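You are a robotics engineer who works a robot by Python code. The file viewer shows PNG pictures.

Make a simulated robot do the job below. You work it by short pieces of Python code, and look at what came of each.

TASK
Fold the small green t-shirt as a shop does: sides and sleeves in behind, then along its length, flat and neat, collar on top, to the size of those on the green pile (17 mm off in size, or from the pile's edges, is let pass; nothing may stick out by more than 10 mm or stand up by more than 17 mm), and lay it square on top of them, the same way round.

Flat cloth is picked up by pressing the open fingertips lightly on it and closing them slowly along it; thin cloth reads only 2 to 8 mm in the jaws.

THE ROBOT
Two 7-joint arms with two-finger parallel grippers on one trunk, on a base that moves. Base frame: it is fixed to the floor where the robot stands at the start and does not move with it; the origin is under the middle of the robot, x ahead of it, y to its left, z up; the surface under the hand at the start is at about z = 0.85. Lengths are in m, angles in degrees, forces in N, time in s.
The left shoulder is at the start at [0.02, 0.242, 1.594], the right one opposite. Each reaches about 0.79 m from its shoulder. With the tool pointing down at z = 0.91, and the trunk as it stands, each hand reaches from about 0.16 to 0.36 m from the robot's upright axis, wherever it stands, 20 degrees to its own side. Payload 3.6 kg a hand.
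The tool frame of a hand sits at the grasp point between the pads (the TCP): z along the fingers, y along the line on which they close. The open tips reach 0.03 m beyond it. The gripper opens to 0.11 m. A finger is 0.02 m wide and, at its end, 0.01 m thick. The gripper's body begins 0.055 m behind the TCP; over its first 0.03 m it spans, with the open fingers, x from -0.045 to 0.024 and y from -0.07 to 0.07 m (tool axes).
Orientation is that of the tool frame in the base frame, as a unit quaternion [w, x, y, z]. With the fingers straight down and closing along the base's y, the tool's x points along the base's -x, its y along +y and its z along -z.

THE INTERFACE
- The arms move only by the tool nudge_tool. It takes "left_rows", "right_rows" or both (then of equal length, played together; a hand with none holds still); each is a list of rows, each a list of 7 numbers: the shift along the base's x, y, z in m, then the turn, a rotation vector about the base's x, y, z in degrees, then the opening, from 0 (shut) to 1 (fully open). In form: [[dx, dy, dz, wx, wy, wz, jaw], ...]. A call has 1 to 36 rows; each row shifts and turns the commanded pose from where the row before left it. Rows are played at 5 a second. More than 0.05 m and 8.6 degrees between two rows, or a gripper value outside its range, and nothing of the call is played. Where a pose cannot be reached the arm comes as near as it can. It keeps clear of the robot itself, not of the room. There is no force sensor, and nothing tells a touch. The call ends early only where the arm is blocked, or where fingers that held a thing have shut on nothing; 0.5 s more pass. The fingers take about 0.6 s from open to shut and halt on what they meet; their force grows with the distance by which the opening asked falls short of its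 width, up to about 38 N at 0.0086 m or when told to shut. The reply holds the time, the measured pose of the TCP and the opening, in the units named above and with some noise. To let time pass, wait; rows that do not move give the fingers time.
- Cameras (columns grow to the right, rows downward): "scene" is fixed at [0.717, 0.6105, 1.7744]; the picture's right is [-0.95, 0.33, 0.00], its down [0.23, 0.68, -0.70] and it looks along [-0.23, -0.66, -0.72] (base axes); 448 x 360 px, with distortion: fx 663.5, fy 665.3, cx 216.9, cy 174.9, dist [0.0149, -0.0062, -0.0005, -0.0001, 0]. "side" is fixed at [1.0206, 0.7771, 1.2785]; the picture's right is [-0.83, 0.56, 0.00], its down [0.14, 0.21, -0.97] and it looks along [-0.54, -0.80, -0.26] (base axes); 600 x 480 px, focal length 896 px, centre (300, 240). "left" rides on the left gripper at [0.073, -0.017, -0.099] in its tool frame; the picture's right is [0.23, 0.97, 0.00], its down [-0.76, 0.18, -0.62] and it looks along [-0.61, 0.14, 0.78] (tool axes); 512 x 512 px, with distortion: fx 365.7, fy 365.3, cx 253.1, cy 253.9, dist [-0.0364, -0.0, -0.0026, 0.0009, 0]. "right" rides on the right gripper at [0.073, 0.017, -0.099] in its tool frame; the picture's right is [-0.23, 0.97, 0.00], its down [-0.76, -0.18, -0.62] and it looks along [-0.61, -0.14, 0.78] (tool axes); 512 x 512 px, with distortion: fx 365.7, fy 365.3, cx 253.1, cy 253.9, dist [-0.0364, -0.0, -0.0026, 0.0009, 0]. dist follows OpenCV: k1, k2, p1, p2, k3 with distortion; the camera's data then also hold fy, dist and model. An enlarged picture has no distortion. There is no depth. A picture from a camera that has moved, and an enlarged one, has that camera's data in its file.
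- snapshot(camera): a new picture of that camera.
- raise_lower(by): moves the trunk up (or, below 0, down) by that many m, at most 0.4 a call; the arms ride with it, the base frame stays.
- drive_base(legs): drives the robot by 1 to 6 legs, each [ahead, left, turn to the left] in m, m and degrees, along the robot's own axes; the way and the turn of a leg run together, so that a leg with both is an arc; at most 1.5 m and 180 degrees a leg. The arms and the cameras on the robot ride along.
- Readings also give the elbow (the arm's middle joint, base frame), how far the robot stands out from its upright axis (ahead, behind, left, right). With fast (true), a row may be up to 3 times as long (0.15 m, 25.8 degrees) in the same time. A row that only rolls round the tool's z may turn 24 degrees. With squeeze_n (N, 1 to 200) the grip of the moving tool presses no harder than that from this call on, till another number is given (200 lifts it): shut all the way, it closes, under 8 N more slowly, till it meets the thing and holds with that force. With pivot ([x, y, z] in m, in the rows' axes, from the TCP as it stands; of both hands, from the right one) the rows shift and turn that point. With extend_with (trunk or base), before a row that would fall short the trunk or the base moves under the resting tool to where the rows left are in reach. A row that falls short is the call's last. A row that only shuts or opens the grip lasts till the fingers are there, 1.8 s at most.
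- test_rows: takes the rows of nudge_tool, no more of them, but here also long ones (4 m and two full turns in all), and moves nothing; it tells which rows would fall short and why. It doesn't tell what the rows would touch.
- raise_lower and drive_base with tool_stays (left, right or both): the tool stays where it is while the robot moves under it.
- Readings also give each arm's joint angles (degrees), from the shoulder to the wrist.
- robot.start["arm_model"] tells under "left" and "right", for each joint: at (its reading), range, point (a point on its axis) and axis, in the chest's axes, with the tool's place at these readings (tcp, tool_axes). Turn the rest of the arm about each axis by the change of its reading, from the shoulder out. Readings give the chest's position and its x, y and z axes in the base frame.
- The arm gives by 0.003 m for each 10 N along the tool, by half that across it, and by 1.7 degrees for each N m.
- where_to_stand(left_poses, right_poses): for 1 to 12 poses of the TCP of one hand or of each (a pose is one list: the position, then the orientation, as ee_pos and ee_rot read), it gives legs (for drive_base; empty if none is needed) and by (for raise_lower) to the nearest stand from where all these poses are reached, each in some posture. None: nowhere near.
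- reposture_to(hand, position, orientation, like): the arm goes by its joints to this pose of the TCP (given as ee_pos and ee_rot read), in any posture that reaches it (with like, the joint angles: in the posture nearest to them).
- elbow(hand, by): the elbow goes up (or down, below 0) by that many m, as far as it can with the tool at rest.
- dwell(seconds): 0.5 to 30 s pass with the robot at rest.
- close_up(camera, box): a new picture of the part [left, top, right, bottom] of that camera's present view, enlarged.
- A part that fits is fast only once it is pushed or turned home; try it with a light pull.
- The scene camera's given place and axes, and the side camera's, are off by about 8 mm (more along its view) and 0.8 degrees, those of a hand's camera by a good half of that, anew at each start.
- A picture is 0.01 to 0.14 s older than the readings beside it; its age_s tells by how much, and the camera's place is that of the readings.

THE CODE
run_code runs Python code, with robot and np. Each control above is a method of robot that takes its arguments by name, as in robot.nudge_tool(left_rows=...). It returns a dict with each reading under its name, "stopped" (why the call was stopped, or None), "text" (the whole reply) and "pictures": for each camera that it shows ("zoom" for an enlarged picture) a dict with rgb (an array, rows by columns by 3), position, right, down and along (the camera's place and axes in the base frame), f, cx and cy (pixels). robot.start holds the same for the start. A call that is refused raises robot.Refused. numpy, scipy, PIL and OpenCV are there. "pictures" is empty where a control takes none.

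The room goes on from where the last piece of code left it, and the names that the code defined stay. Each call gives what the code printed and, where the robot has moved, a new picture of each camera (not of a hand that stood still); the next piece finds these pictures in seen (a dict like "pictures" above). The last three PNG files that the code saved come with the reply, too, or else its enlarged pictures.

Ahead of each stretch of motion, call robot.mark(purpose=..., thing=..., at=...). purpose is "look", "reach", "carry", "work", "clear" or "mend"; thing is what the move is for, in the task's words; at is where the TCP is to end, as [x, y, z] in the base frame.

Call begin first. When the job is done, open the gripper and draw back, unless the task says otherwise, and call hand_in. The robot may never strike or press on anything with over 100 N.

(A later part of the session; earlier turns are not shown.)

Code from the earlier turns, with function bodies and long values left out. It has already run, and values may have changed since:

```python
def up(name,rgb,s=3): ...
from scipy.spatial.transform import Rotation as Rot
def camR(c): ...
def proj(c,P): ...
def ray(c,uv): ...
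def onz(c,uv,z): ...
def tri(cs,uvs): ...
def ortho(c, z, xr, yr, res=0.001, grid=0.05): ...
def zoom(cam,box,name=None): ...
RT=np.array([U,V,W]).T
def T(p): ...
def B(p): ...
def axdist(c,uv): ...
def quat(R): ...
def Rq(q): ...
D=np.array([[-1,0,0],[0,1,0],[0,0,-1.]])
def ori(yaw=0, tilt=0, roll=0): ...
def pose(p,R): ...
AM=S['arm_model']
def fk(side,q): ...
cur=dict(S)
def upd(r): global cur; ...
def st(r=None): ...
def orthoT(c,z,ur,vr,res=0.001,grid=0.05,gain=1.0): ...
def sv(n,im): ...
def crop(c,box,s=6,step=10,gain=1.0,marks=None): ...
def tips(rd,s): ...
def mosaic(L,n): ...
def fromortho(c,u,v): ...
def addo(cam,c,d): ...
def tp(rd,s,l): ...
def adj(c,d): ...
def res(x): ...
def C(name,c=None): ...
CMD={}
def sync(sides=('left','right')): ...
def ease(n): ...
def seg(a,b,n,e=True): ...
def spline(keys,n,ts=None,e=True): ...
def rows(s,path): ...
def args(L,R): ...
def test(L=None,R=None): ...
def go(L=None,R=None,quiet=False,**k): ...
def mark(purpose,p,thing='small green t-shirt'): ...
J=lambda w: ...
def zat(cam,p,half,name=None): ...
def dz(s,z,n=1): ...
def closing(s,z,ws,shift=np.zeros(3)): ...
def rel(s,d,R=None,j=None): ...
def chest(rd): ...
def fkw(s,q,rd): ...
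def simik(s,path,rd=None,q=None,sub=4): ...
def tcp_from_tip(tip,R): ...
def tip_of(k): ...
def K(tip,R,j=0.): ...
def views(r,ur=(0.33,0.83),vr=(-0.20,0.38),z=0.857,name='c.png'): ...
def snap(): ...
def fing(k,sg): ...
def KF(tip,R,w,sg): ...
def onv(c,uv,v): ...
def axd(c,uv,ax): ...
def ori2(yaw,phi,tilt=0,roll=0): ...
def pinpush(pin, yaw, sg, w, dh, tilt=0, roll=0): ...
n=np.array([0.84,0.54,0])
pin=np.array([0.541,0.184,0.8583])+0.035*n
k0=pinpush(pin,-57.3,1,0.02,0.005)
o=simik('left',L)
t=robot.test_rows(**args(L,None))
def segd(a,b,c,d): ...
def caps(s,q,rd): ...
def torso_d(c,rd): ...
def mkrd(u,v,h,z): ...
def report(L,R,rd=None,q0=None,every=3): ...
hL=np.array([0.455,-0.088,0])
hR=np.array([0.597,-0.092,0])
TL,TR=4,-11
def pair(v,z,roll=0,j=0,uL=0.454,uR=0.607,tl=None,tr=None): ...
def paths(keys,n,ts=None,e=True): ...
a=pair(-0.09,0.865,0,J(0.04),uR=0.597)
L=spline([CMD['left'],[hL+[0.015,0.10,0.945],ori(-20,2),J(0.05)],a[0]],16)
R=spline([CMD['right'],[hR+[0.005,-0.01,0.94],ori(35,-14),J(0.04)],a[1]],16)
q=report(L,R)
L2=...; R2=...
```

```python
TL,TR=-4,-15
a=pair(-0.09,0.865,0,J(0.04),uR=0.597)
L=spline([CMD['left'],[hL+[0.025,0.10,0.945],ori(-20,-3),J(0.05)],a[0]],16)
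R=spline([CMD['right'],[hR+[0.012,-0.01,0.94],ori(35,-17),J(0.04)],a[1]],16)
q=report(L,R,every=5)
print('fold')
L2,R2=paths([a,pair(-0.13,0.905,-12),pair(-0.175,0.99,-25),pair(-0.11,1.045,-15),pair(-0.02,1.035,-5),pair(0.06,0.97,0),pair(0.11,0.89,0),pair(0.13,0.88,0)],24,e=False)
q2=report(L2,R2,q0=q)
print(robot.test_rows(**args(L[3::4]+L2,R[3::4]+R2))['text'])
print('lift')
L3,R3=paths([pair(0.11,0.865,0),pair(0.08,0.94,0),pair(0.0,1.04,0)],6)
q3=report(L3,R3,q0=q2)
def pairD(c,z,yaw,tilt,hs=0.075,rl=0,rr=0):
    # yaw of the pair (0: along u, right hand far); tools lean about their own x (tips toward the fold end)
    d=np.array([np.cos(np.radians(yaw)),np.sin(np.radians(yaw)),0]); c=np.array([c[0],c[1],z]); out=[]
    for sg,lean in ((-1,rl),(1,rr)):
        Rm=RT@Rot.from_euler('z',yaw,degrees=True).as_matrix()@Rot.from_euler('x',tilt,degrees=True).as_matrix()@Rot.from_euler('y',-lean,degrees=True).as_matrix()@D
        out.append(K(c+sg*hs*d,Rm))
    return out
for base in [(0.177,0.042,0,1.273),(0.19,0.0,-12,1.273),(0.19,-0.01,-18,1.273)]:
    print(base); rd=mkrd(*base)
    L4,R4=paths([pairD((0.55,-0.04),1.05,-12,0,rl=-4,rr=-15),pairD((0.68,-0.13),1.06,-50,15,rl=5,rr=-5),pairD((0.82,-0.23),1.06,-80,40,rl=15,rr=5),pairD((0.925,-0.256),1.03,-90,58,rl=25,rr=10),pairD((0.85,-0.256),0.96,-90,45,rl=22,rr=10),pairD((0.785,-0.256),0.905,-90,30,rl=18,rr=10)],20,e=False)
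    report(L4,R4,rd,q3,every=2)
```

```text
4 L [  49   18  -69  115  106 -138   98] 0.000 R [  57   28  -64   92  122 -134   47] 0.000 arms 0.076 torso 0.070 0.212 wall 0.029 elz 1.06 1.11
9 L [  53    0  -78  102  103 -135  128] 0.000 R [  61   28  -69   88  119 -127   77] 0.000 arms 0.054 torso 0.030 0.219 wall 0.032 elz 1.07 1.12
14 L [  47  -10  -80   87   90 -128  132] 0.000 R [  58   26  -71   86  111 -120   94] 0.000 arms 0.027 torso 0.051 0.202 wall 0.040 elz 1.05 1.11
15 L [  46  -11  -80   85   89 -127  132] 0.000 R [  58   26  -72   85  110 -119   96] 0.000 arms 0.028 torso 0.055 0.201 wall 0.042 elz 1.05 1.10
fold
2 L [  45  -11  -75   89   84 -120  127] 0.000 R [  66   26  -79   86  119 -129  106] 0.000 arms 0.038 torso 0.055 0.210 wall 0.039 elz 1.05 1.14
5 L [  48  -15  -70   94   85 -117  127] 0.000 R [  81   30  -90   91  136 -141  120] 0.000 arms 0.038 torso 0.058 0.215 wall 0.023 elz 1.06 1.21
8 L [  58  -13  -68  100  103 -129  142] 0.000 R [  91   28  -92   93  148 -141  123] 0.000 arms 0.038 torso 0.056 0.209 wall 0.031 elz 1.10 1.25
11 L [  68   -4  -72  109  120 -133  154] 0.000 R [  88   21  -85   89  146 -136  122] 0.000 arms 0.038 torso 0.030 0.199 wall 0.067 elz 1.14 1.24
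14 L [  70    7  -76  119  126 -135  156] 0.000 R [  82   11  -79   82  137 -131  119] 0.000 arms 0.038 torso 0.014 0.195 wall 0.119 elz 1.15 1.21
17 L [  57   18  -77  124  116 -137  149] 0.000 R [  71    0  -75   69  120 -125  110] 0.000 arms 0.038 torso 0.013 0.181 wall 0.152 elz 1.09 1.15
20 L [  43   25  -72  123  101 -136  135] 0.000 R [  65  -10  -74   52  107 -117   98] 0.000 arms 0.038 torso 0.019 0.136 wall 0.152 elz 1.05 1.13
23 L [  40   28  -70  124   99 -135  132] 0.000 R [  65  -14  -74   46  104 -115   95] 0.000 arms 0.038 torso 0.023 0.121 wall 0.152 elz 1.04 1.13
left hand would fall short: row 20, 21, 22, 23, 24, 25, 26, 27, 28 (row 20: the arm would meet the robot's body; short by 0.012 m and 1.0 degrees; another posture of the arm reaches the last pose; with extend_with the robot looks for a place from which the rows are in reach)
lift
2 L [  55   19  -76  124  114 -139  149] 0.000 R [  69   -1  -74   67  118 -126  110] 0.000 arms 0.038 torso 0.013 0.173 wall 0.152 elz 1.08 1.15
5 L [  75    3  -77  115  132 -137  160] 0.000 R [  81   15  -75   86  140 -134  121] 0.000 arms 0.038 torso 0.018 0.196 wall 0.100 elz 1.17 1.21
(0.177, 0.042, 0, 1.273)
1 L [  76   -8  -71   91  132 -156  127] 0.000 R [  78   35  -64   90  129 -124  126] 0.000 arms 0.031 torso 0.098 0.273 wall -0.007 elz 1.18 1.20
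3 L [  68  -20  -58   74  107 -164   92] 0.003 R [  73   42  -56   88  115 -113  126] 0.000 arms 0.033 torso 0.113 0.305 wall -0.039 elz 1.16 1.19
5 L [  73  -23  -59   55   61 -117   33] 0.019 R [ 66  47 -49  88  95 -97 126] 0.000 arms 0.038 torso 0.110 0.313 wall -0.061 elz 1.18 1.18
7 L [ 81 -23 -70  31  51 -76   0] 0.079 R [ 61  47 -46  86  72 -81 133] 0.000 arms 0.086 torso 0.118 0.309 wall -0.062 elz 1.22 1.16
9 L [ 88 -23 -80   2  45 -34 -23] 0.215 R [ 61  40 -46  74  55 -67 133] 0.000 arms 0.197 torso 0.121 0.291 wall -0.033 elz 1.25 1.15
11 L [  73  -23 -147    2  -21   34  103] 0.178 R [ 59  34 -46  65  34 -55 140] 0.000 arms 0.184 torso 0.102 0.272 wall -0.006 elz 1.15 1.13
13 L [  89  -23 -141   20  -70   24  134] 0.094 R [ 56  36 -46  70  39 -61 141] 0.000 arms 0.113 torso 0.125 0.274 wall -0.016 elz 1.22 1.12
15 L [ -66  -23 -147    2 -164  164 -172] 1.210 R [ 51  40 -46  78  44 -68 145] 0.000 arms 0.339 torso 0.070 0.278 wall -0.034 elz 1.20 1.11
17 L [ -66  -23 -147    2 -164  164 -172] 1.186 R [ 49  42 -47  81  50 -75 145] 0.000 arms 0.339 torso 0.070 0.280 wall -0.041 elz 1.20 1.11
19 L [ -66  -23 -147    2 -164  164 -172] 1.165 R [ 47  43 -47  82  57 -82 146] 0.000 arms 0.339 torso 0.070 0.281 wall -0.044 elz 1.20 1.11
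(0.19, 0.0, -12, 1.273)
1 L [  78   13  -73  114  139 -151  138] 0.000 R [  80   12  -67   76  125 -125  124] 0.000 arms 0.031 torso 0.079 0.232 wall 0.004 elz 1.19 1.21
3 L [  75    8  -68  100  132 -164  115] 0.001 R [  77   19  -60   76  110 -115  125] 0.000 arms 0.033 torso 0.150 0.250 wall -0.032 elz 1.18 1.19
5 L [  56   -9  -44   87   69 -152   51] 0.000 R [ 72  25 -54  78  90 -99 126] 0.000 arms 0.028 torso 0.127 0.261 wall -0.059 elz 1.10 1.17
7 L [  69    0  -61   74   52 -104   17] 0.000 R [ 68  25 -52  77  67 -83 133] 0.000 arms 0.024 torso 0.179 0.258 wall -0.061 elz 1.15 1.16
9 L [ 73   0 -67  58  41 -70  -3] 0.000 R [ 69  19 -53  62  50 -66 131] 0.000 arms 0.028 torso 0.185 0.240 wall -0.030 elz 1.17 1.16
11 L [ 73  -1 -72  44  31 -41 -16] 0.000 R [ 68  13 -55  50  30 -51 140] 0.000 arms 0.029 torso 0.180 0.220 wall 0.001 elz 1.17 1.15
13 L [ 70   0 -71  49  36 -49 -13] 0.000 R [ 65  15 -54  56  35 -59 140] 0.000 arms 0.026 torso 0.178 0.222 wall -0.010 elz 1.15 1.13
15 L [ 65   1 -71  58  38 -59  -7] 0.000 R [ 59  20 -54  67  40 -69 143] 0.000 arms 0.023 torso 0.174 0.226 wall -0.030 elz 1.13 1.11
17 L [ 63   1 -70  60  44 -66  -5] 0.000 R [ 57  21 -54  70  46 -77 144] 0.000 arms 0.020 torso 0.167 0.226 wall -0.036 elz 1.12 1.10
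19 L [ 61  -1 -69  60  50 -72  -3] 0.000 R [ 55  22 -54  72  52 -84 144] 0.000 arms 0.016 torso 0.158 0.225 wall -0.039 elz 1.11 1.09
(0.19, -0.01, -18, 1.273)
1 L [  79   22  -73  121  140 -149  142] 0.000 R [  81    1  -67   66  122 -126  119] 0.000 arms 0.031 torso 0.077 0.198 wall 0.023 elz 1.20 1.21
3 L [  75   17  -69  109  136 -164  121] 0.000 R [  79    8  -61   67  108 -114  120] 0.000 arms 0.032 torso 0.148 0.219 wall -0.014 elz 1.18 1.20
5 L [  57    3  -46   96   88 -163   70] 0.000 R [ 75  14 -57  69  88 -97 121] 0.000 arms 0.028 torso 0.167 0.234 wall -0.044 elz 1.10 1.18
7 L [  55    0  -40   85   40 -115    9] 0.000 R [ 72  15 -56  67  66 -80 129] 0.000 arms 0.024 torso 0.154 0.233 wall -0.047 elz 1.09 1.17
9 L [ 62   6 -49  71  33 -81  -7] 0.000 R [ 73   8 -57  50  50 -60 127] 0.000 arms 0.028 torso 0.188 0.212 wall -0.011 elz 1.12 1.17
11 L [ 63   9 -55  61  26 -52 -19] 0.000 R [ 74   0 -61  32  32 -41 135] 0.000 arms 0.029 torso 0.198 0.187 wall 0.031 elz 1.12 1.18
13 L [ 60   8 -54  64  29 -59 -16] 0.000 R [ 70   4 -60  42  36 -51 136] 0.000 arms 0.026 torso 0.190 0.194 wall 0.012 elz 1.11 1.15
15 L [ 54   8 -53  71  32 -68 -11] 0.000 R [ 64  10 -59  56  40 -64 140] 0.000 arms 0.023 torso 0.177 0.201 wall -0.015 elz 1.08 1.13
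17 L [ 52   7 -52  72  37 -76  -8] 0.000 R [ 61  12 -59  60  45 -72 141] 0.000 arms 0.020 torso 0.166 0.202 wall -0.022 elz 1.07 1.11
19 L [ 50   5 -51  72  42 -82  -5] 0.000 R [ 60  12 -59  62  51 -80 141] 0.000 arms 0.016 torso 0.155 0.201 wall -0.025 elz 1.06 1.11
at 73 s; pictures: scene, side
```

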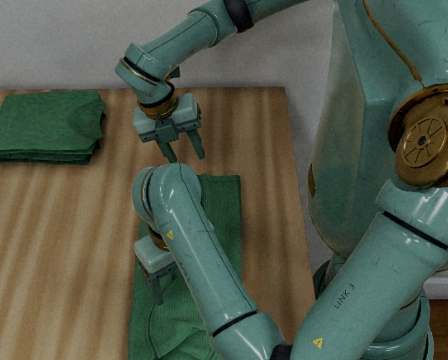

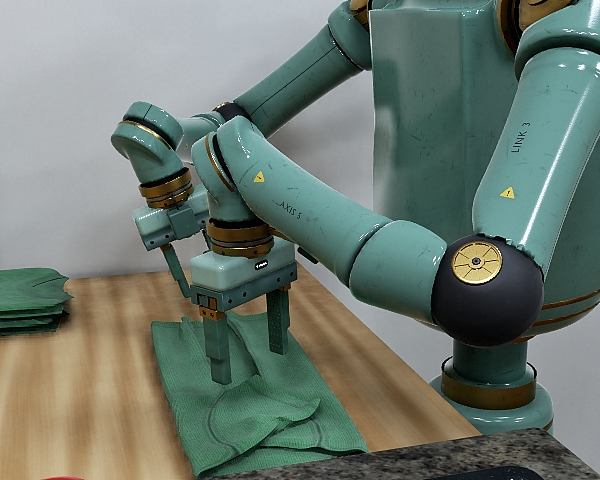

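```python
def rotm(a,t):
    K_=np.array([[0,-a[2],a[1]],[a[2],0,-a[0]],[-a[1],a[0],0]]); return np.eye(3)+np.sin(t)*K_+(1-np.cos(t))*K_@K_
AX={s:np.array(AM[s]['axis'])/np.linalg.norm(AM[s]['axis'],axis=1,keepdims=True) for s in AM}; PP={s:np.array(AM[s]['point']) for s in AM}
def fkj(s,q,rd):
    c,A=chest(rd); R=A.copy(); t=c.copy(); pts=[]; ax=[]
    for i in range(7):
        p=PP[s][i]; pts.append(R@p+t); ax.append(R@AX[s][i])
        Ri=rotm(AX[s][i],np.radians(q[i]-AM[s]['at'][i])); t=t+R@(p-Ri@p); R=R@Ri
    return R@np.array(AM[s]['tcp'])+t,R@np.array(AM[s]['tool_axes']).T,np.array(pts),np.array(ax)
def fkw(s,q,rd): return fkj(s,q,rd)[:3]
def simik(s,path,rd=None,q=None,sub=4):
    rd=rd or cur; q=np.array(rd[s+'_joint angles'] if q is None else q,float); out=[]; rng=np.array(AM[s]['range'])
    for P,Q,_ in path:
        for it in range(12):
            p,R,pts,ax=fkj(s,q,rd); Jm=np.vstack([np.cross(ax,p-pts).T,ax.T*0.3])
            e=np.r_[B(P)-p,Rot.from_matrix(Q@R.T).as_rotvec()*0.3]
            if np.linalg.norm(e)<2e-4: break
            dq=np.degrees(Jm.T@np.linalg.solve(Jm@Jm.T+2e-5*np.eye(6),e)); dq*=min(1,8/np.abs(dq).max())
            q=np.clip(q+dq,rng[:,0],rng[:,1])
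        p,R,pts=fkw(s,q,rd); out.append((q.copy(),T(pts[3]),np.linalg.norm(B(P)-p)))
    return out
def score(L,R,rd,q0):
    oL=simik('left',L,rd,q0['left']); oR=simik('right',R,rd,q0['right']); m=[]
    for i in range(0,len(L),2):
        cl,cr=caps('left',oL[i][0],rd),caps('right',oR[i][0],rd)
        m.append([min(torso_d(c,rd) for c in cl[1:]),torso_d((cl[0][0]*.6+cl[0][1]*.4,cl[0][1],cl[0][2]),rd),min(min(T(c[0])[1],T(c[1])[1])-c[2] for c in cr)+0.40,oL[i][0][1],oR[i][0][1],oR[i][0][3],-oL[i][2]*1000,-oR[i][2]*1000,-abs(oL[i][0][6])])
    return np.array(m).min(0)
TL,TR=0,-11
a=pair(-0.09,0.865,0,J(0.04),uR=0.597)
L2,R2=paths([a,a,pair(-0.13,0.905,-12),pair(-0.175,0.99,-25),pair(-0.11,1.045,-15),pair(-0.02,1.035,-5),pair(0.06,0.97,0),pair(0.11,0.89,0),pair(0.125,0.865,0)],25,e=False)
np.set_printoptions(precision=3)
print('torso, upperarm, wall, J2L, J2R, J4R, errL, errR, J7L')
for z in (1.273,):
  for u in (0.125,0.14,0.155):
    for v in (0.02,0.045):
      for h in (-6,0,6):
        print(u,v,h,z,score(L2,R2,mkrd(u,v,h,z),q))
```

```text
torso, upperarm, wall, J2L, J2R, J4R, errL, errR, J7L
0.125 0.02 -6 1.273 [   0.054    0.045    0.058   -5.017  -23.       2.      -0.028 -152.347 -152.612]
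0.125 0.02 0 1.273 [   0.055    0.032    0.04   -11.02   -23.      16.635   -0.029  -67.219 -147.97 ]
0.125 0.02 6 1.273 [   0.054    0.019    0.027  -16.87   -15.488   30.968   -0.03    -0.135 -143.308]
0.125 0.045 -6 1.273 [   0.054    0.036    0.063   -9.306  -23.      10.364   -0.042 -108.399 -153.27 ]
0.125 0.045 0 1.273 [   0.055    0.024    0.045  -15.395  -23.      15.136   -0.029  -26.493 -148.888]
0.125 0.045 6 1.273 [   0.054    0.009    0.032  -21.262   -8.208   42.817   -0.028   -0.064 -144.275]
0.14 0.02 -6 1.273 [   0.039    0.044    0.046   -5.121  -23.       2.      -0.034 -170.325 -155.755]
0.14 0.02 0 1.273 [   0.04     0.032    0.031  -10.891  -23.      17.495   -0.031  -44.083 -151.02 ]
0.14 0.02 6 1.273 [   0.038    0.019    0.019  -16.541  -11.778   40.876   -0.031   -0.074 -146.325]
0.14 0.045 -6 1.273 [   0.039    0.036    0.052   -9.383  -23.       2.      -0.029 -151.545 -156.378]
0.14 0.045 0 1.273 [   0.04     0.023    0.036  -15.234  -17.713   33.652   -0.031   -0.106 -151.883]
0.14 0.045 6 1.273 [   0.039    0.009    0.024  -20.898   -5.659   50.037   -0.03    -0.049 -147.297]
0.155 0.02 -6 1.273 [   0.024    0.043    0.036   -5.314  -23.       2.      -0.048 -180.544 -158.957]
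0.155 0.02 0 1.273 [   0.025    0.031    0.023  -10.857  -21.613   30.9     -0.032   -0.136 -154.124]
0.155 0.02 6 1.273 [   0.023    0.019    0.012  -16.279   -9.223   48.192   -0.033   -0.055 -149.38 ]
0.155 0.045 -6 1.273 [   0.024    0.034    0.042   -9.551  -23.      22.993   -0.034  -51.276 -159.554]
0.155 0.045 0 1.273 [   0.024    0.022    0.028  -15.166  -14.155   42.971   -0.032   -0.063 -154.934]
0.155 0.045 6 1.273 [   0.024    0.008    0.017  -20.64    -3.643   56.072   -0.033   -0.055 -150.371]
at 73 s; pictures: none, as the robot has not moved
```

```python
np.set_printoptions(precision=4)
mark('reach',[0.454,-0.088,0.895])
r=robot.drive_base(legs=[[-0.037,0.0,1.0]]); st(r); sync()
TL,TR=0,-11
aL=K([0.453,-0.088,0.895],ori(0,TL),J(0.036)); aR=K([0.595,-0.094,0.895],ori(0,TR),J(0.036))
L=spline([CMD['left'],[np.array([0.475,0.03,0.945]),ori(-22,0),J(0.05)],aL],15)
R=spline([CMD['right'],[np.array([0.585,-0.10,0.945]),ori(40,-15),J(0.04)],aR],15)
q=report(L,R)
t=robot.test_rows(**args(L,R)); print(t['text'], [round(max(np.linalg.norm(r_[3:6]) for r_ in v),1) for v in args(L,R).values()])
```

```text
t 74.0 stopped None
left tcp [0.5018 0.189  0.9401] z [-0.05 -0.04 -1.  ] y [ 0.83  0.55 -0.07] w 0.0775 elbow [0.359 0.432 1.056] q [40.1, 31.8, -52.8, 116.8, 106.5, -138.6, 59.6]
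right tcp [ 0.5111 -0.0976  0.9364] z [-0.31 -0.   -0.95] y [-0.95 -0.02  0.31] w 0.0437 elbow [ 0.407 -0.335  1.085] q [50.0, 30.8, -60.8, 103.5, 124.0, -139.5, 27.2]
base [0.1419 0.0432] 1.1000000000000014 chest [0.1724 0.0418 1.2736] out [0.48, 0.3, 0.46, 0.45]
2 L [  45   25  -61  115  105 -139   78] 0.000 R [  54   30  -62   98  123 -137   37] 0.000 arms 0.116 torso 0.122 0.192 wall 0.024 elz 1.06 1.10
5 L [  50   14  -69  110  103 -138  102] 0.000 R [  58   28  -64   90  120 -133   53] 0.000 arms 0.062 torso 0.073 0.230 wall 0.033 elz 1.06 1.11
8 L [  52    3  -75  102  100 -137  120] 0.000 R [  61   28  -66   87  117 -128   71] 0.000 arms 0.057 torso 0.054 0.235 wall 0.036 elz 1.07 1.12
11 L [  51   -7  -76   92   95 -134  128] 0.000 R [  61   27  -68   86  113 -124   85] 0.000 arms 0.029 torso 0.059 0.226 wall 0.039 elz 1.07 1.12
14 L [  50  -12  -77   85   90 -131  132] 0.000 R [  61   27  -69   85  110 -121   96] 0.000 arms 0.027 torso 0.070 0.222 wall 0.041 elz 1.07 1.12
every row is in reach [np.float64(5.7), np.float64(8.4)]
at 74 s; pictures: scene, right, left, side
```

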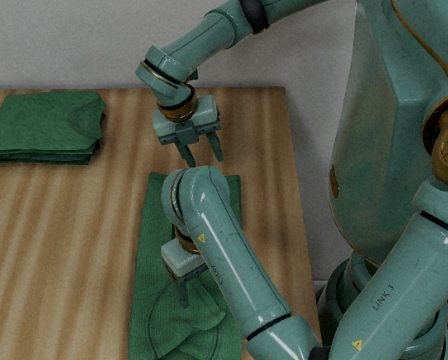

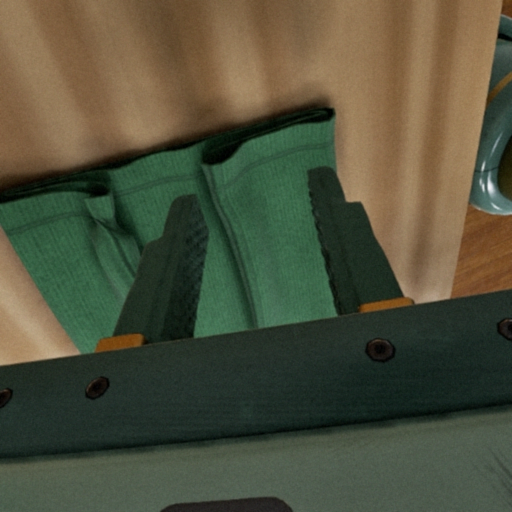

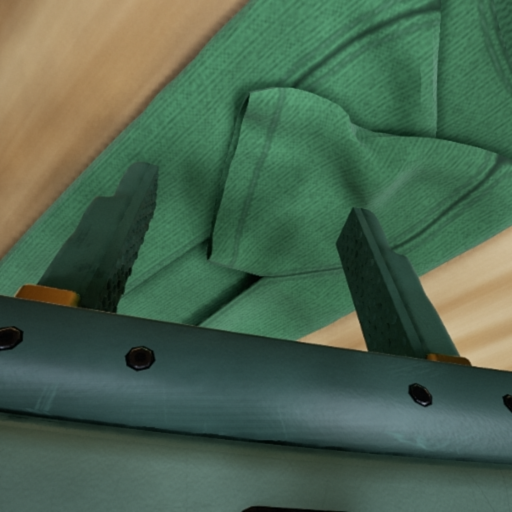

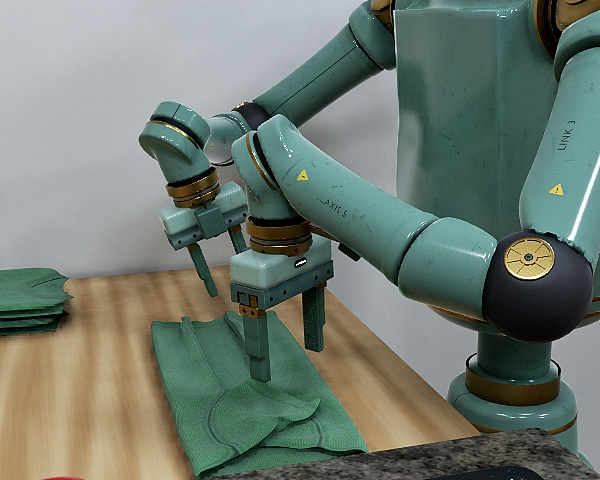

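```python
r=go(L,R)
views(snap(),ur=(0.38,0.70),vr=(-0.20,0.38),z=0.858)
a=zat('side',[0.525,-0.09,0.875],60); sv('a.png',a['rgb'])
p=r['pictures']; sv('b.png',np.hstack([orthoT(C(s,p[s]),0.858,(0.41,0.65),(-0.18,0.02),0.0005,0.02,1.3) for s in ('left','right')]))
```

```text
t 77.5 stopped None
left tcp [ 0.4522 -0.0879  0.9256] z [ 0. -0. -1.] y [-0.  1. -0.] w 0.0353 elbow [0.406 0.194 1.068] q [50.4, -12.1, -77.4, 85.0, 90.5, -130.4, 132.4]
right tcp [ 0.5998 -0.0939  0.9247] z [-0.19 -0.   -0.98] y [-0.  1. -0.] w 0.0376 elbow [ 0.446 -0.313  1.123] q [61.8, 27.0, -70.5, 85.5, 110.5, -119.6, 95.4]
base [0.1419 0.0432] 1.1000000000000014 chest [0.1714 0.0415 1.2734] out [0.54, 0.3, 0.3, 0.43]
err mm {'left': [-0.8, 0.1, 0.6], 'right': [-0.9, 0.1, 0.3]} stopped None
Traceback (most recent call last):
  File "code44", line 5, in <module>
    p=r['pictures']; sv('b.png',np.hstack([orthoT(C(s,p[s]),0.858,(0.41,0.65),(-0.18,0.02),0.0005,0.02,1.3) for s in ('left','right')]))
                                                      ~^^^
KeyError: 'left'
at 78 s; pictures: scene, right, left, side, c.png, a.png
```

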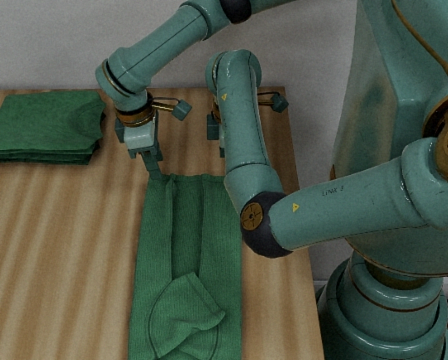

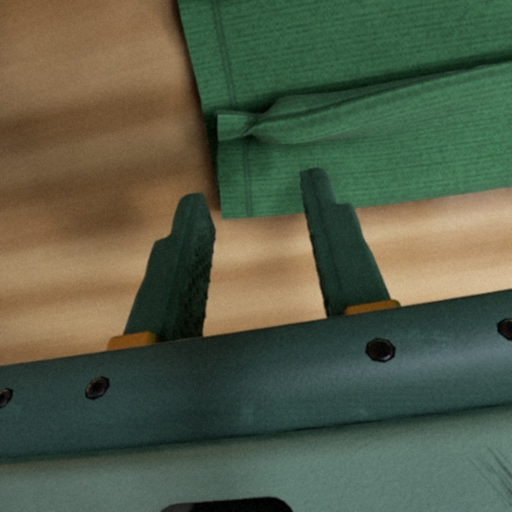

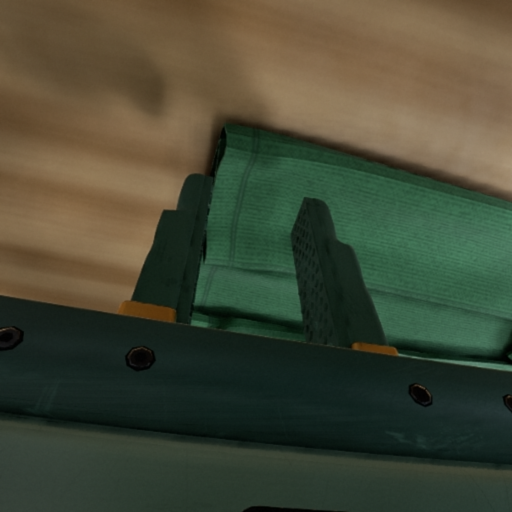

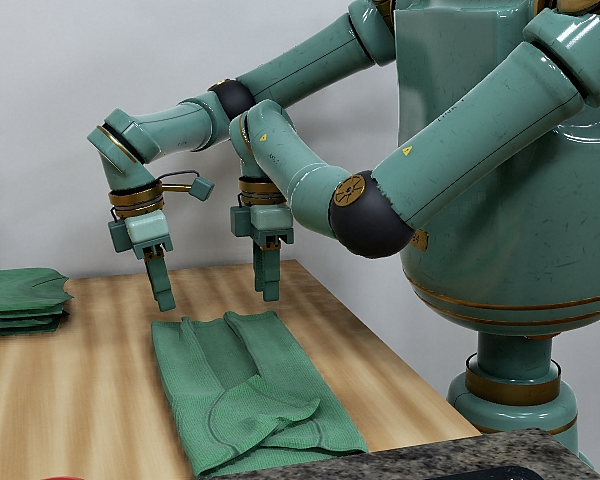

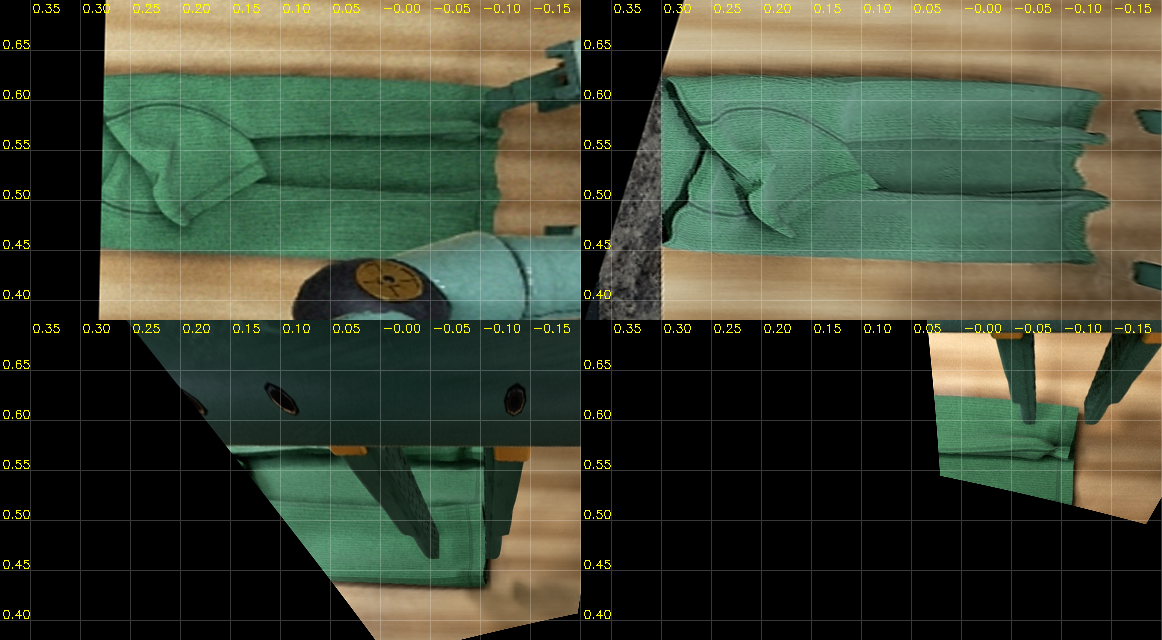

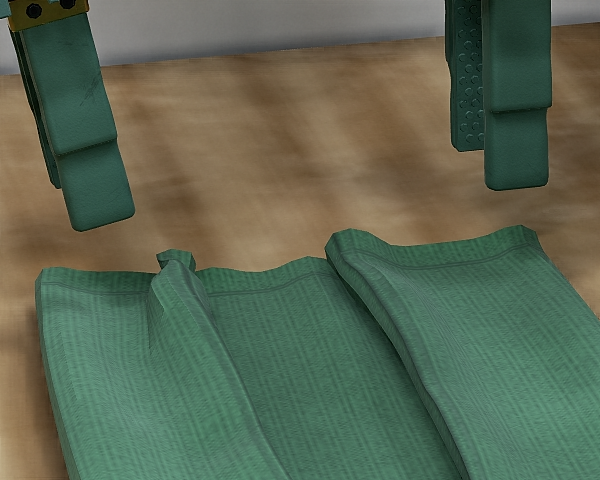

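```python
sv('b.png',np.hstack([orthoT(C(s),0.859,(0.41,0.65),(-0.16,0.0),0.0004,0.02,1.4) for s in ('left','right','scene')]))
```

```text
at 78 s; pictures: b.png
```

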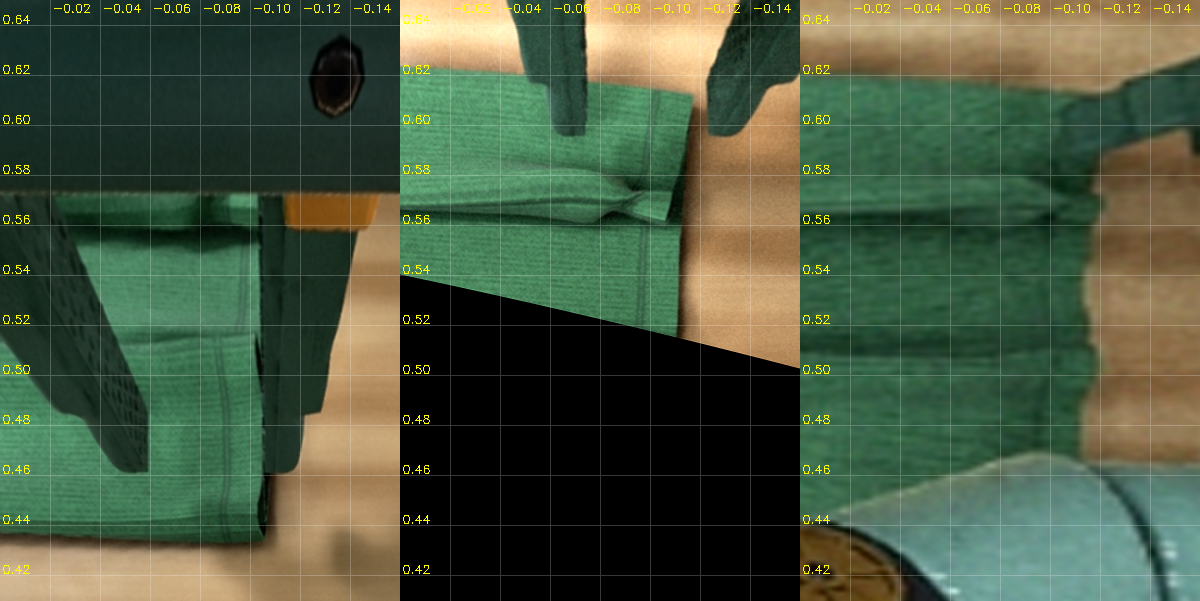

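```python
TL,TR=3,-6
aL=K([0.4515,-0.077,0.8545],ori(0,TL),J(0.04)); aR=K([0.5975,-0.087,0.854],ori(0,TR),J(0.04))
L=spline([CMD['left'],[aL[0]+[0,0,0.018],aL[1],J(0.041)],aL],7,ts=[0,1,2]); R=spline([CMD['right'],[aR[0]+[0,0,0.018],aR[1],J(0.041)],aR],7,ts=[0,1,2])
t=robot.test_rows(**args(L,R)); print(t['text'])
if 'every row is in reach' in t['text']:
    mark('reach',aL[0]); r=go(L,R)
    a=zat('side',[0.525,-0.09,0.875],60); sv('a.png',a['rgb'])
```

```text
every row is in reach
t 79.6 stopped None
left tcp [ 0.4489 -0.0769  0.8869] z [ 0.05 -0.01 -1.  ] y [-0.    1.   -0.01] w 0.0395 elbow [0.393 0.208 1.049] q [46.4, -9.3, -80.1, 85.3, 80.1, -123.4, 127.2]
right tcp [ 0.6    -0.0863  0.8859] z [-0.11 -0.   -0.99] y [-0.  1. -0.] w 0.0403 elbow [ 0.433 -0.305  1.096] q [55.7, 25.3, -68.4, 84.7, 97.7, -113.5, 91.1]
base [0.1419 0.0432] 1.1000000000000014 chest [0.1705 0.0417 1.2734] out [0.53, 0.3, 0.3, 0.42]
err mm {'left': [-1.1, 0.1, 2.4], 'right': [-0.6, 0.7, 2.1]} stopped None
at 80 s; pictures: scene, right, left, side, a.png
```

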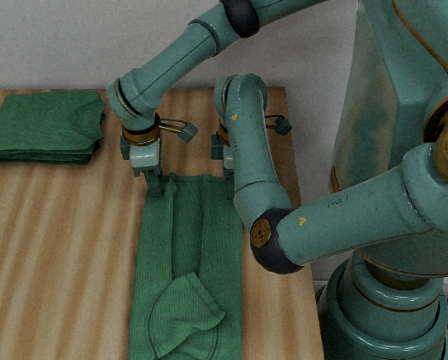

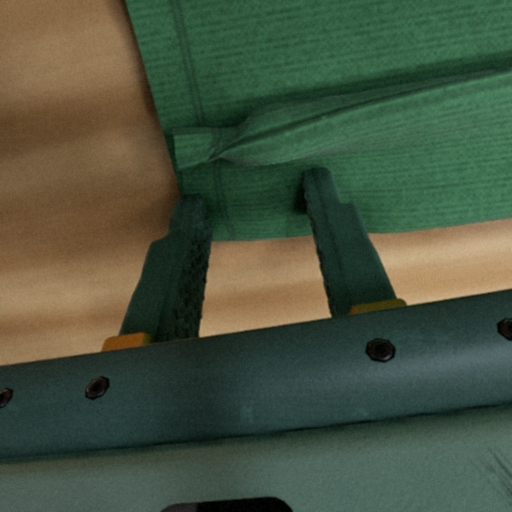

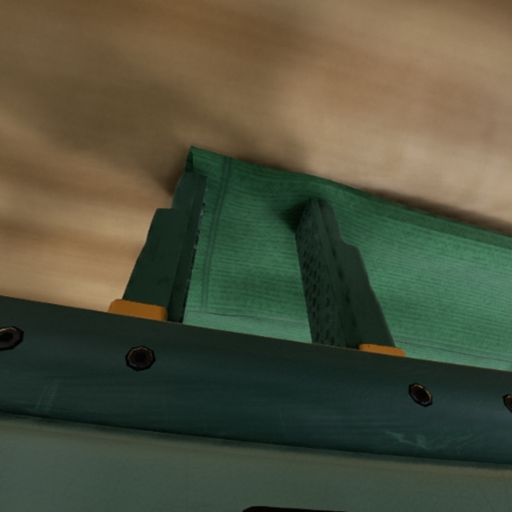

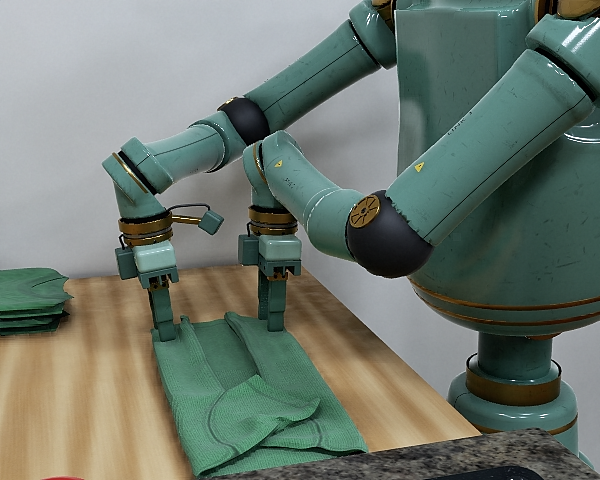

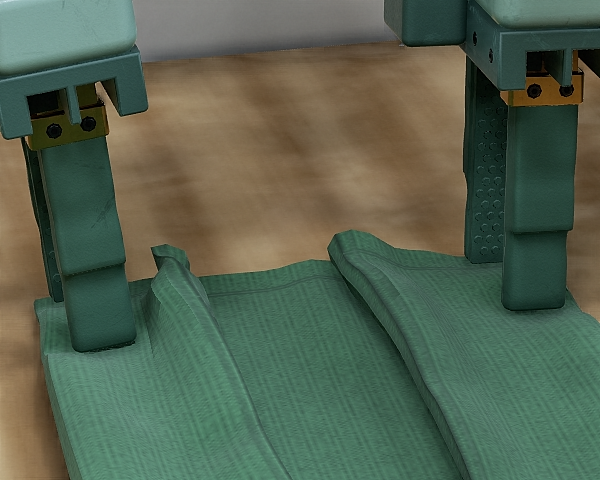

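```python
def cl(s,dz_,ws,n,wend=0.007):
    p0=CMD[s][0]+[0,0,dz_]; w0=CMD[s][2]*0.11
    return [[p0+np.array(n)*(w0-max(w,wend))/2,CMD[s][1],J(w)] for w in ws]
ws=[0.0365,0.033,0.0295,0.026,0.0225,0.019,0.0155,0.012,0.008,0,0]
mark('work',CMD['left'][0]+[0,0.016,0])
r=go(cl('left',0.0006,ws,[0,1,0]),cl('right',0.0003,ws,[0,1,0]),squeeze_n=18)
a=zat('side',[0.525,-0.07,0.875],60); b=zoom('left',[150,100,370,320]); c=zoom('right',[140,90,360,310]); sv('a.png',a['rgb']); sv('b.png',np.hstack([b['rgb'],c['rgb']]))
```

```text
t 82.6 stopped None
left tcp [ 0.4488 -0.0607  0.8874] z [ 0.06 -0.01 -1.  ] y [-0.01  1.   -0.01] w 0.0053 elbow [0.395 0.225 1.046] q [46.3, -6.3, -80.2, 89.3, 81.0, -124.6, 128.5]
right tcp [ 0.5996 -0.07    0.8864] z [-0.1  -0.01 -0.99] y [-0.    1.   -0.01] w 0.0065 elbow [ 0.436 -0.293  1.095] q [56.3, 23.1, -69.3, 84.1, 97.0, -113.7, 93.0]
base [0.1419 0.0432] 1.1000000000000014 chest [0.1709 0.0415 1.2734] out [0.53, 0.3, 0.3, 0.41]
err mm {'left': [-1.2, -0.2, 2.3], 'right': [-1.0, 0.5, 2.3]} stopped None
at 83 s; pictures: scene, right, left, side, a.png, b.png
```

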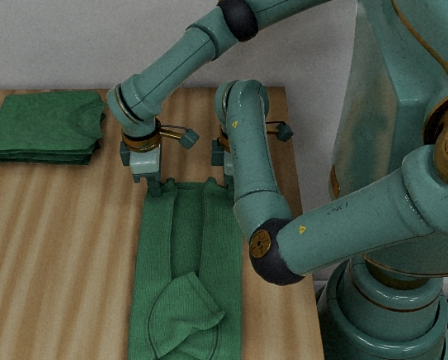

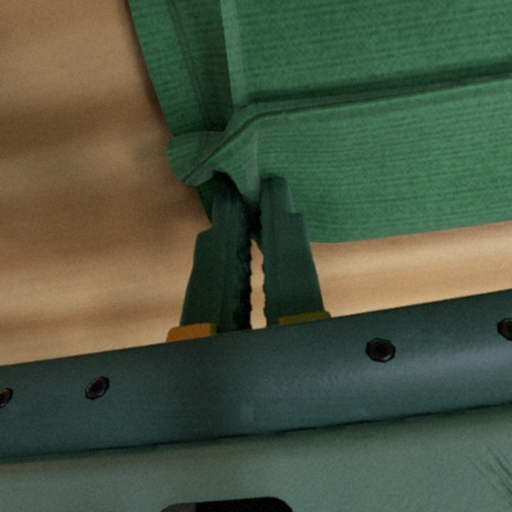

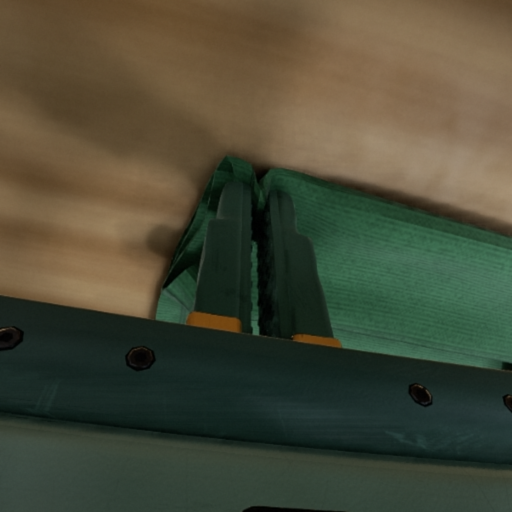

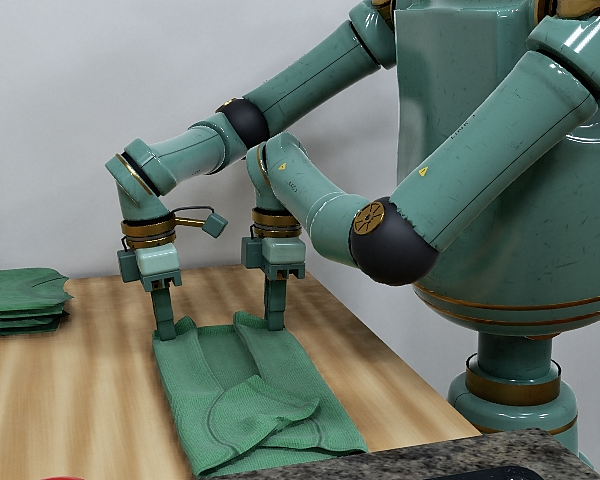

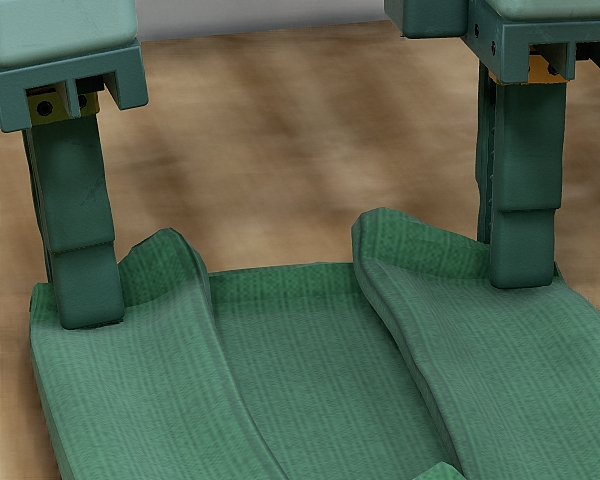

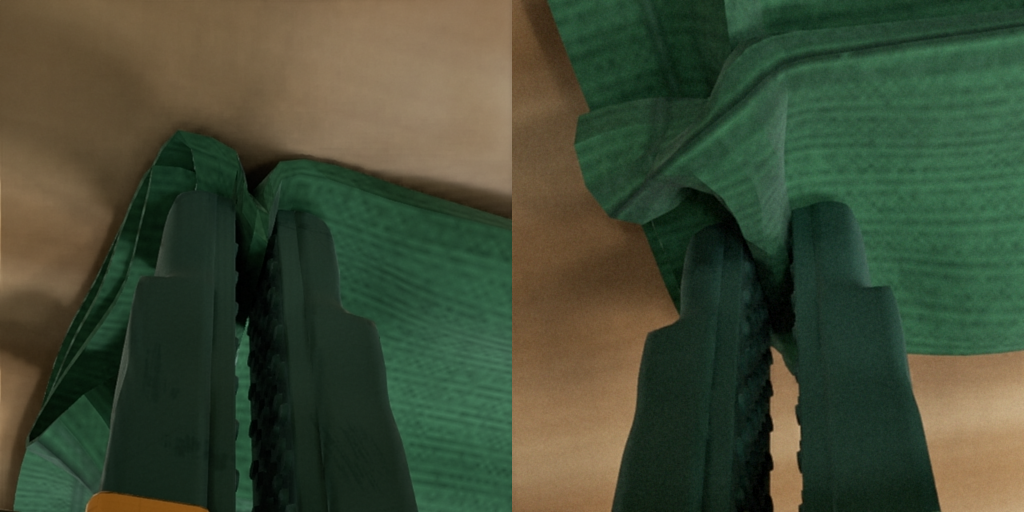

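```python
def pairC(v,z,roll=0,uc=0.5245,j=0.,dv=0.008,hs=0.0765,tl=1,tr=-9):
    return K([uc-hs,v+dv/2,z],ori(0,tl,roll),j),K([uc+hs,v-dv/2,z],ori(0,tr,roll),j)
keys=[(CMD['left'],CMD['right']),pairC(-0.082,0.875,-3,hs=0.075,tl=2,tr=-7),pairC(-0.135,0.925,-14),pairC(-0.168,0.995,-23)]
L,R=paths(keys,18,ts=[0,1,2.6,4.2])
q=report(L,R)
t=robot.test_rows(**args(L,R)); print(t['text'])
if 'every row is in reach' in t['text']:
    mark('work',L[-1][0]); r=go(L,R)
    sp=snap(); p=sp['pictures']
    sv('c.png',np.hstack([orthoT(C('scene',p['scene']),0.857,(0.38,0.70),(-0.20,0.30),0.0007,0.02,1.5)]))
    a=zat('side',[0.53,0.03,0.92],130); sv('a.png',a['rgb'])
```

```text
2 L [  47   -7  -79   89   82 -124  128] 0.000 R [  58   23  -70   84   99 -116   94] 0.000 arms 0.027 torso 0.058 0.213 wall 0.058 elz 1.05 1.10
5 L [  47   -8  -78   90   82 -123  128] 0.000 R [  61   25  -71   85  104 -121   98] 0.000 arms 0.030 torso 0.061 0.216 wall 0.052 elz 1.05 1.11
8 L [  48  -10  -75   90   82 -120  126] 0.000 R [  66   27  -75   86  112 -128  104] 0.000 arms 0.034 torso 0.065 0.222 wall 0.041 elz 1.06 1.14
11 L [  48  -12  -72   91   82 -118  125] 0.000 R [  72   29  -80   88  121 -135  111] 0.000 arms 0.035 torso 0.066 0.227 wall 0.032 elz 1.06 1.17
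14 L [  50  -14  -70   93   83 -118  126] 0.000 R [  79   30  -85   90  128 -140  116] 0.000 arms 0.035 torso 0.068 0.229 wall 0.026 elz 1.07 1.20
17 L [  51  -15  -68   95   84 -118  127] 0.000 R [  84   30  -89   91  134 -143  120] 0.000 arms 0.035 torso 0.070 0.229 wall 0.025 elz 1.08 1.22
every row is in reach
t 86.8 stopped None
left tcp [ 0.4464 -0.1521  1.0234] z [ 0.02 -0.39 -0.92] y [-0.    0.92 -0.39] w 0.0049 elbow [0.411 0.183 1.077] q [51.3, -14.6, -68.2, 95.1, 84.2, -118.5, 127.9]
right tcp [ 0.6054 -0.1599  1.0226] z [-0.16 -0.39 -0.91] y [-0.    0.92 -0.39] w 0.0065 elbow [ 0.477 -0.327  1.224] q [85.1, 30.3, -90.2, 91.5, 134.7, -141.8, 119.4]
base [0.1419 0.0432] 1.1000000000000014 chest [0.1717 0.0415 1.2727] out [0.55, 0.3, 0.31, 0.44]
err mm {'left': [-1.1, 0.1, 0.8], 'right': [-0.3, 0.5, 0.3]} stopped None
at 87 s; pictures: scene, right, left, side, c.png, a.png
```

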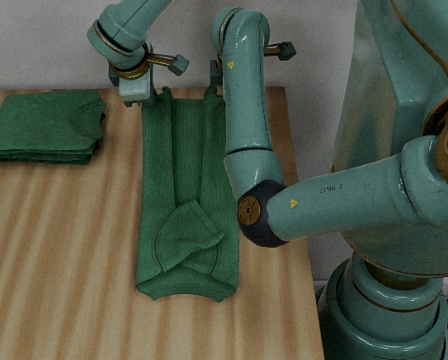

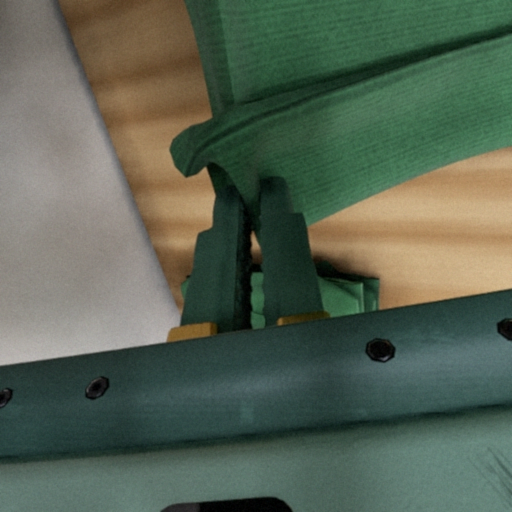

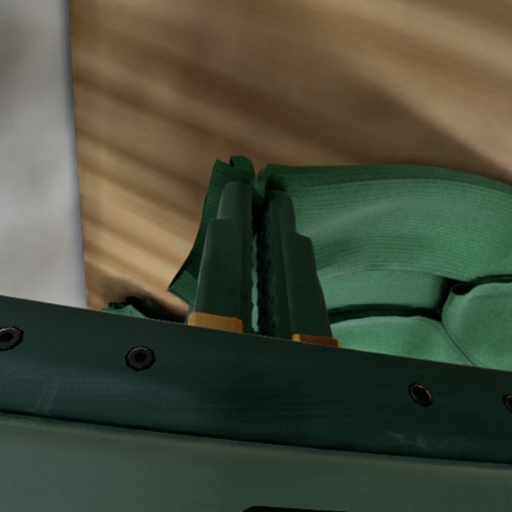

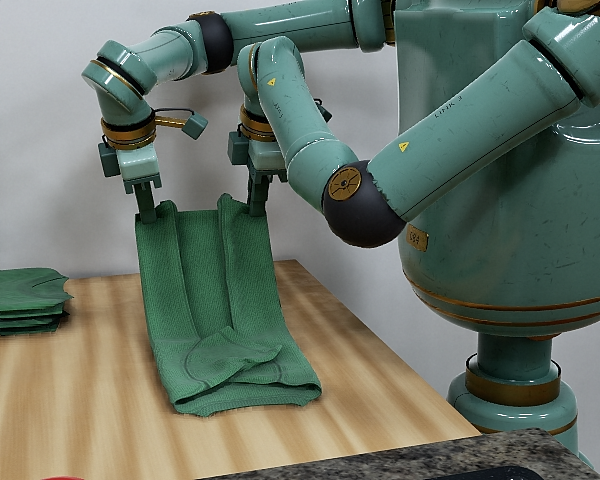

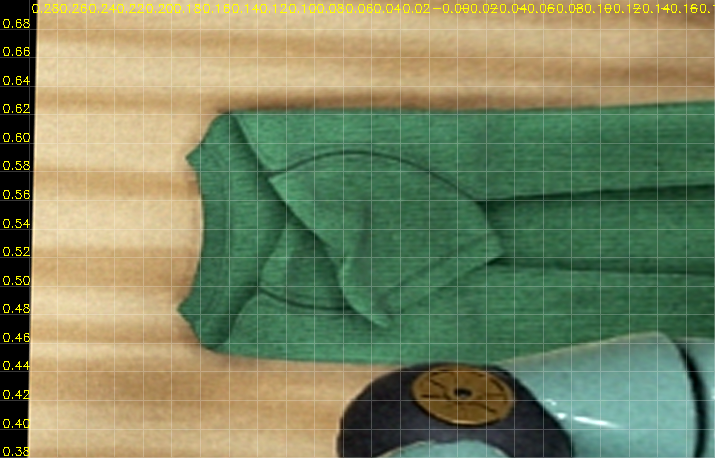

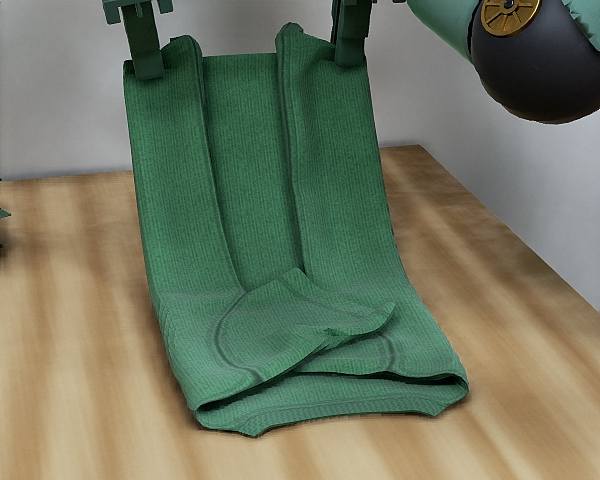

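```python
keys=[(CMD['left'],CMD['right']),pairC(-0.115,1.022,-16,uc=0.528),pairC(-0.037,1.028,-8,uc=0.532,tl=0,tr=-10),pairC(0.035,1.005,-3,uc=0.535,dv=0.009,tl=0,tr=-9),pairC(0.092,0.955,0,uc=0.536,dv=0.010,tl=1,tr=-8),pairC(0.121,0.908,0,uc=0.536,dv=0.011,tl=1,tr=-7),pairC(0.129,0.880,0,uc=0.536,dv=0.011,tl=1,tr=-7)]
L,R=paths(keys,28,ts=[0,0.8,1.8,2.8,3.8,4.6,5.2])
q=report(L,R,every=4)
t=robot.test_rows(**args(L,R)); print(t['text'])
ex=pairC(0.15,0.87,0,uc=0.536,dv=0.011,tl=1,tr=-7)
print(robot.test_rows(**args(L+[ex[0]],R+[ex[1]]))['text'])
if 'every row is in reach' in t['text']:
    mark('work',L[-1][0]); r=go(L,R)
    sp=snap(); views(sp,ur=(0.38,0.70),vr=(-0.12,0.28),z=0.865)
    a=zat('side',[0.535,0.10,0.87],90); sv('a.png',a['rgb'])
    zs=zat('scene',[0.535,0.08,0.865],95); sv('b.png',orthoT(zs,0.868,(0.42,0.66),(-0.08,0.24),0.0005,0.02,1.6))
```

```text
3 L [  57  -12  -68   99   96 -127  137] 0.000 R [  87   28  -88   91  137 -140  119] 0.000 arms 0.035 torso 0.068 0.225 wall 0.037 elz 1.10 1.23
7 L [  64   -5  -70  105  110 -132  145] 0.000 R [  86   22  -84   87  137 -137  118] 0.000 arms 0.035 torso 0.054 0.221 wall 0.066 elz 1.12 1.23
11 L [  69    5  -73  113  120 -135  149] 0.000 R [  84   14  -79   80  134 -134  116] 0.000 arms 0.034 torso 0.045 0.220 wall 0.111 elz 1.14 1.22
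15 L [  66   15  -74  120  119 -136  147] 0.000 R [  78    5  -75   72  123 -128  112] 0.000 arms 0.032 torso 0.043 0.206 wall 0.152 elz 1.13 1.19
19 L [  57   23  -74  123  111 -138  141] 0.000 R [  72   -3  -73   62  110 -121  104] 0.000 arms 0.032 torso 0.045 0.171 wall 0.152 elz 1.09 1.16
23 L [  46   26  -69  122  100 -135  130] 0.000 R [  68   -9  -74   52  100 -113   96] 0.000 arms 0.029 torso 0.050 0.143 wall 0.152 elz 1.06 1.14
27 L [  41   27  -68  120   93 -133  124] 0.000 R [  67  -12  -74   46   96 -108   91] 0.000 arms 0.029 torso 0.054 0.131 wall 0.152 elz 1.04 1.14
every row is in reach
every row is in reach
t 92.9 stopped None
left tcp [0.4579 0.1353 0.9107] z [ 0.02  0.   -1.  ] y [-0.  1.  0.] w 0.0049 elbow [0.378 0.41  1.059] q [44.9, 28.3, -71.9, 120.0, 92.6, -127.9, 124.4]
right tcp [0.6152 0.1244 0.9106] z [-0.12 -0.   -0.99] y [-0.  1. -0.] w 0.0061 elbow [ 0.463 -0.102  1.142] q [67.4, -12.1, -76.3, 45.8, 97.7, -107.3, 90.9]
base [0.1419 0.0432] 1.1000000000000014 chest [0.1711 0.042  1.274 ] out [0.55, 0.3, 0.43, 0.3]
err mm {'left': [-1.1, 0.8, 0.7], 'right': [-1.0, 0.9, 0.8]} stopped None
at 93 s; pictures: scene, right, left, side, c.png, a.png, b.png
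```

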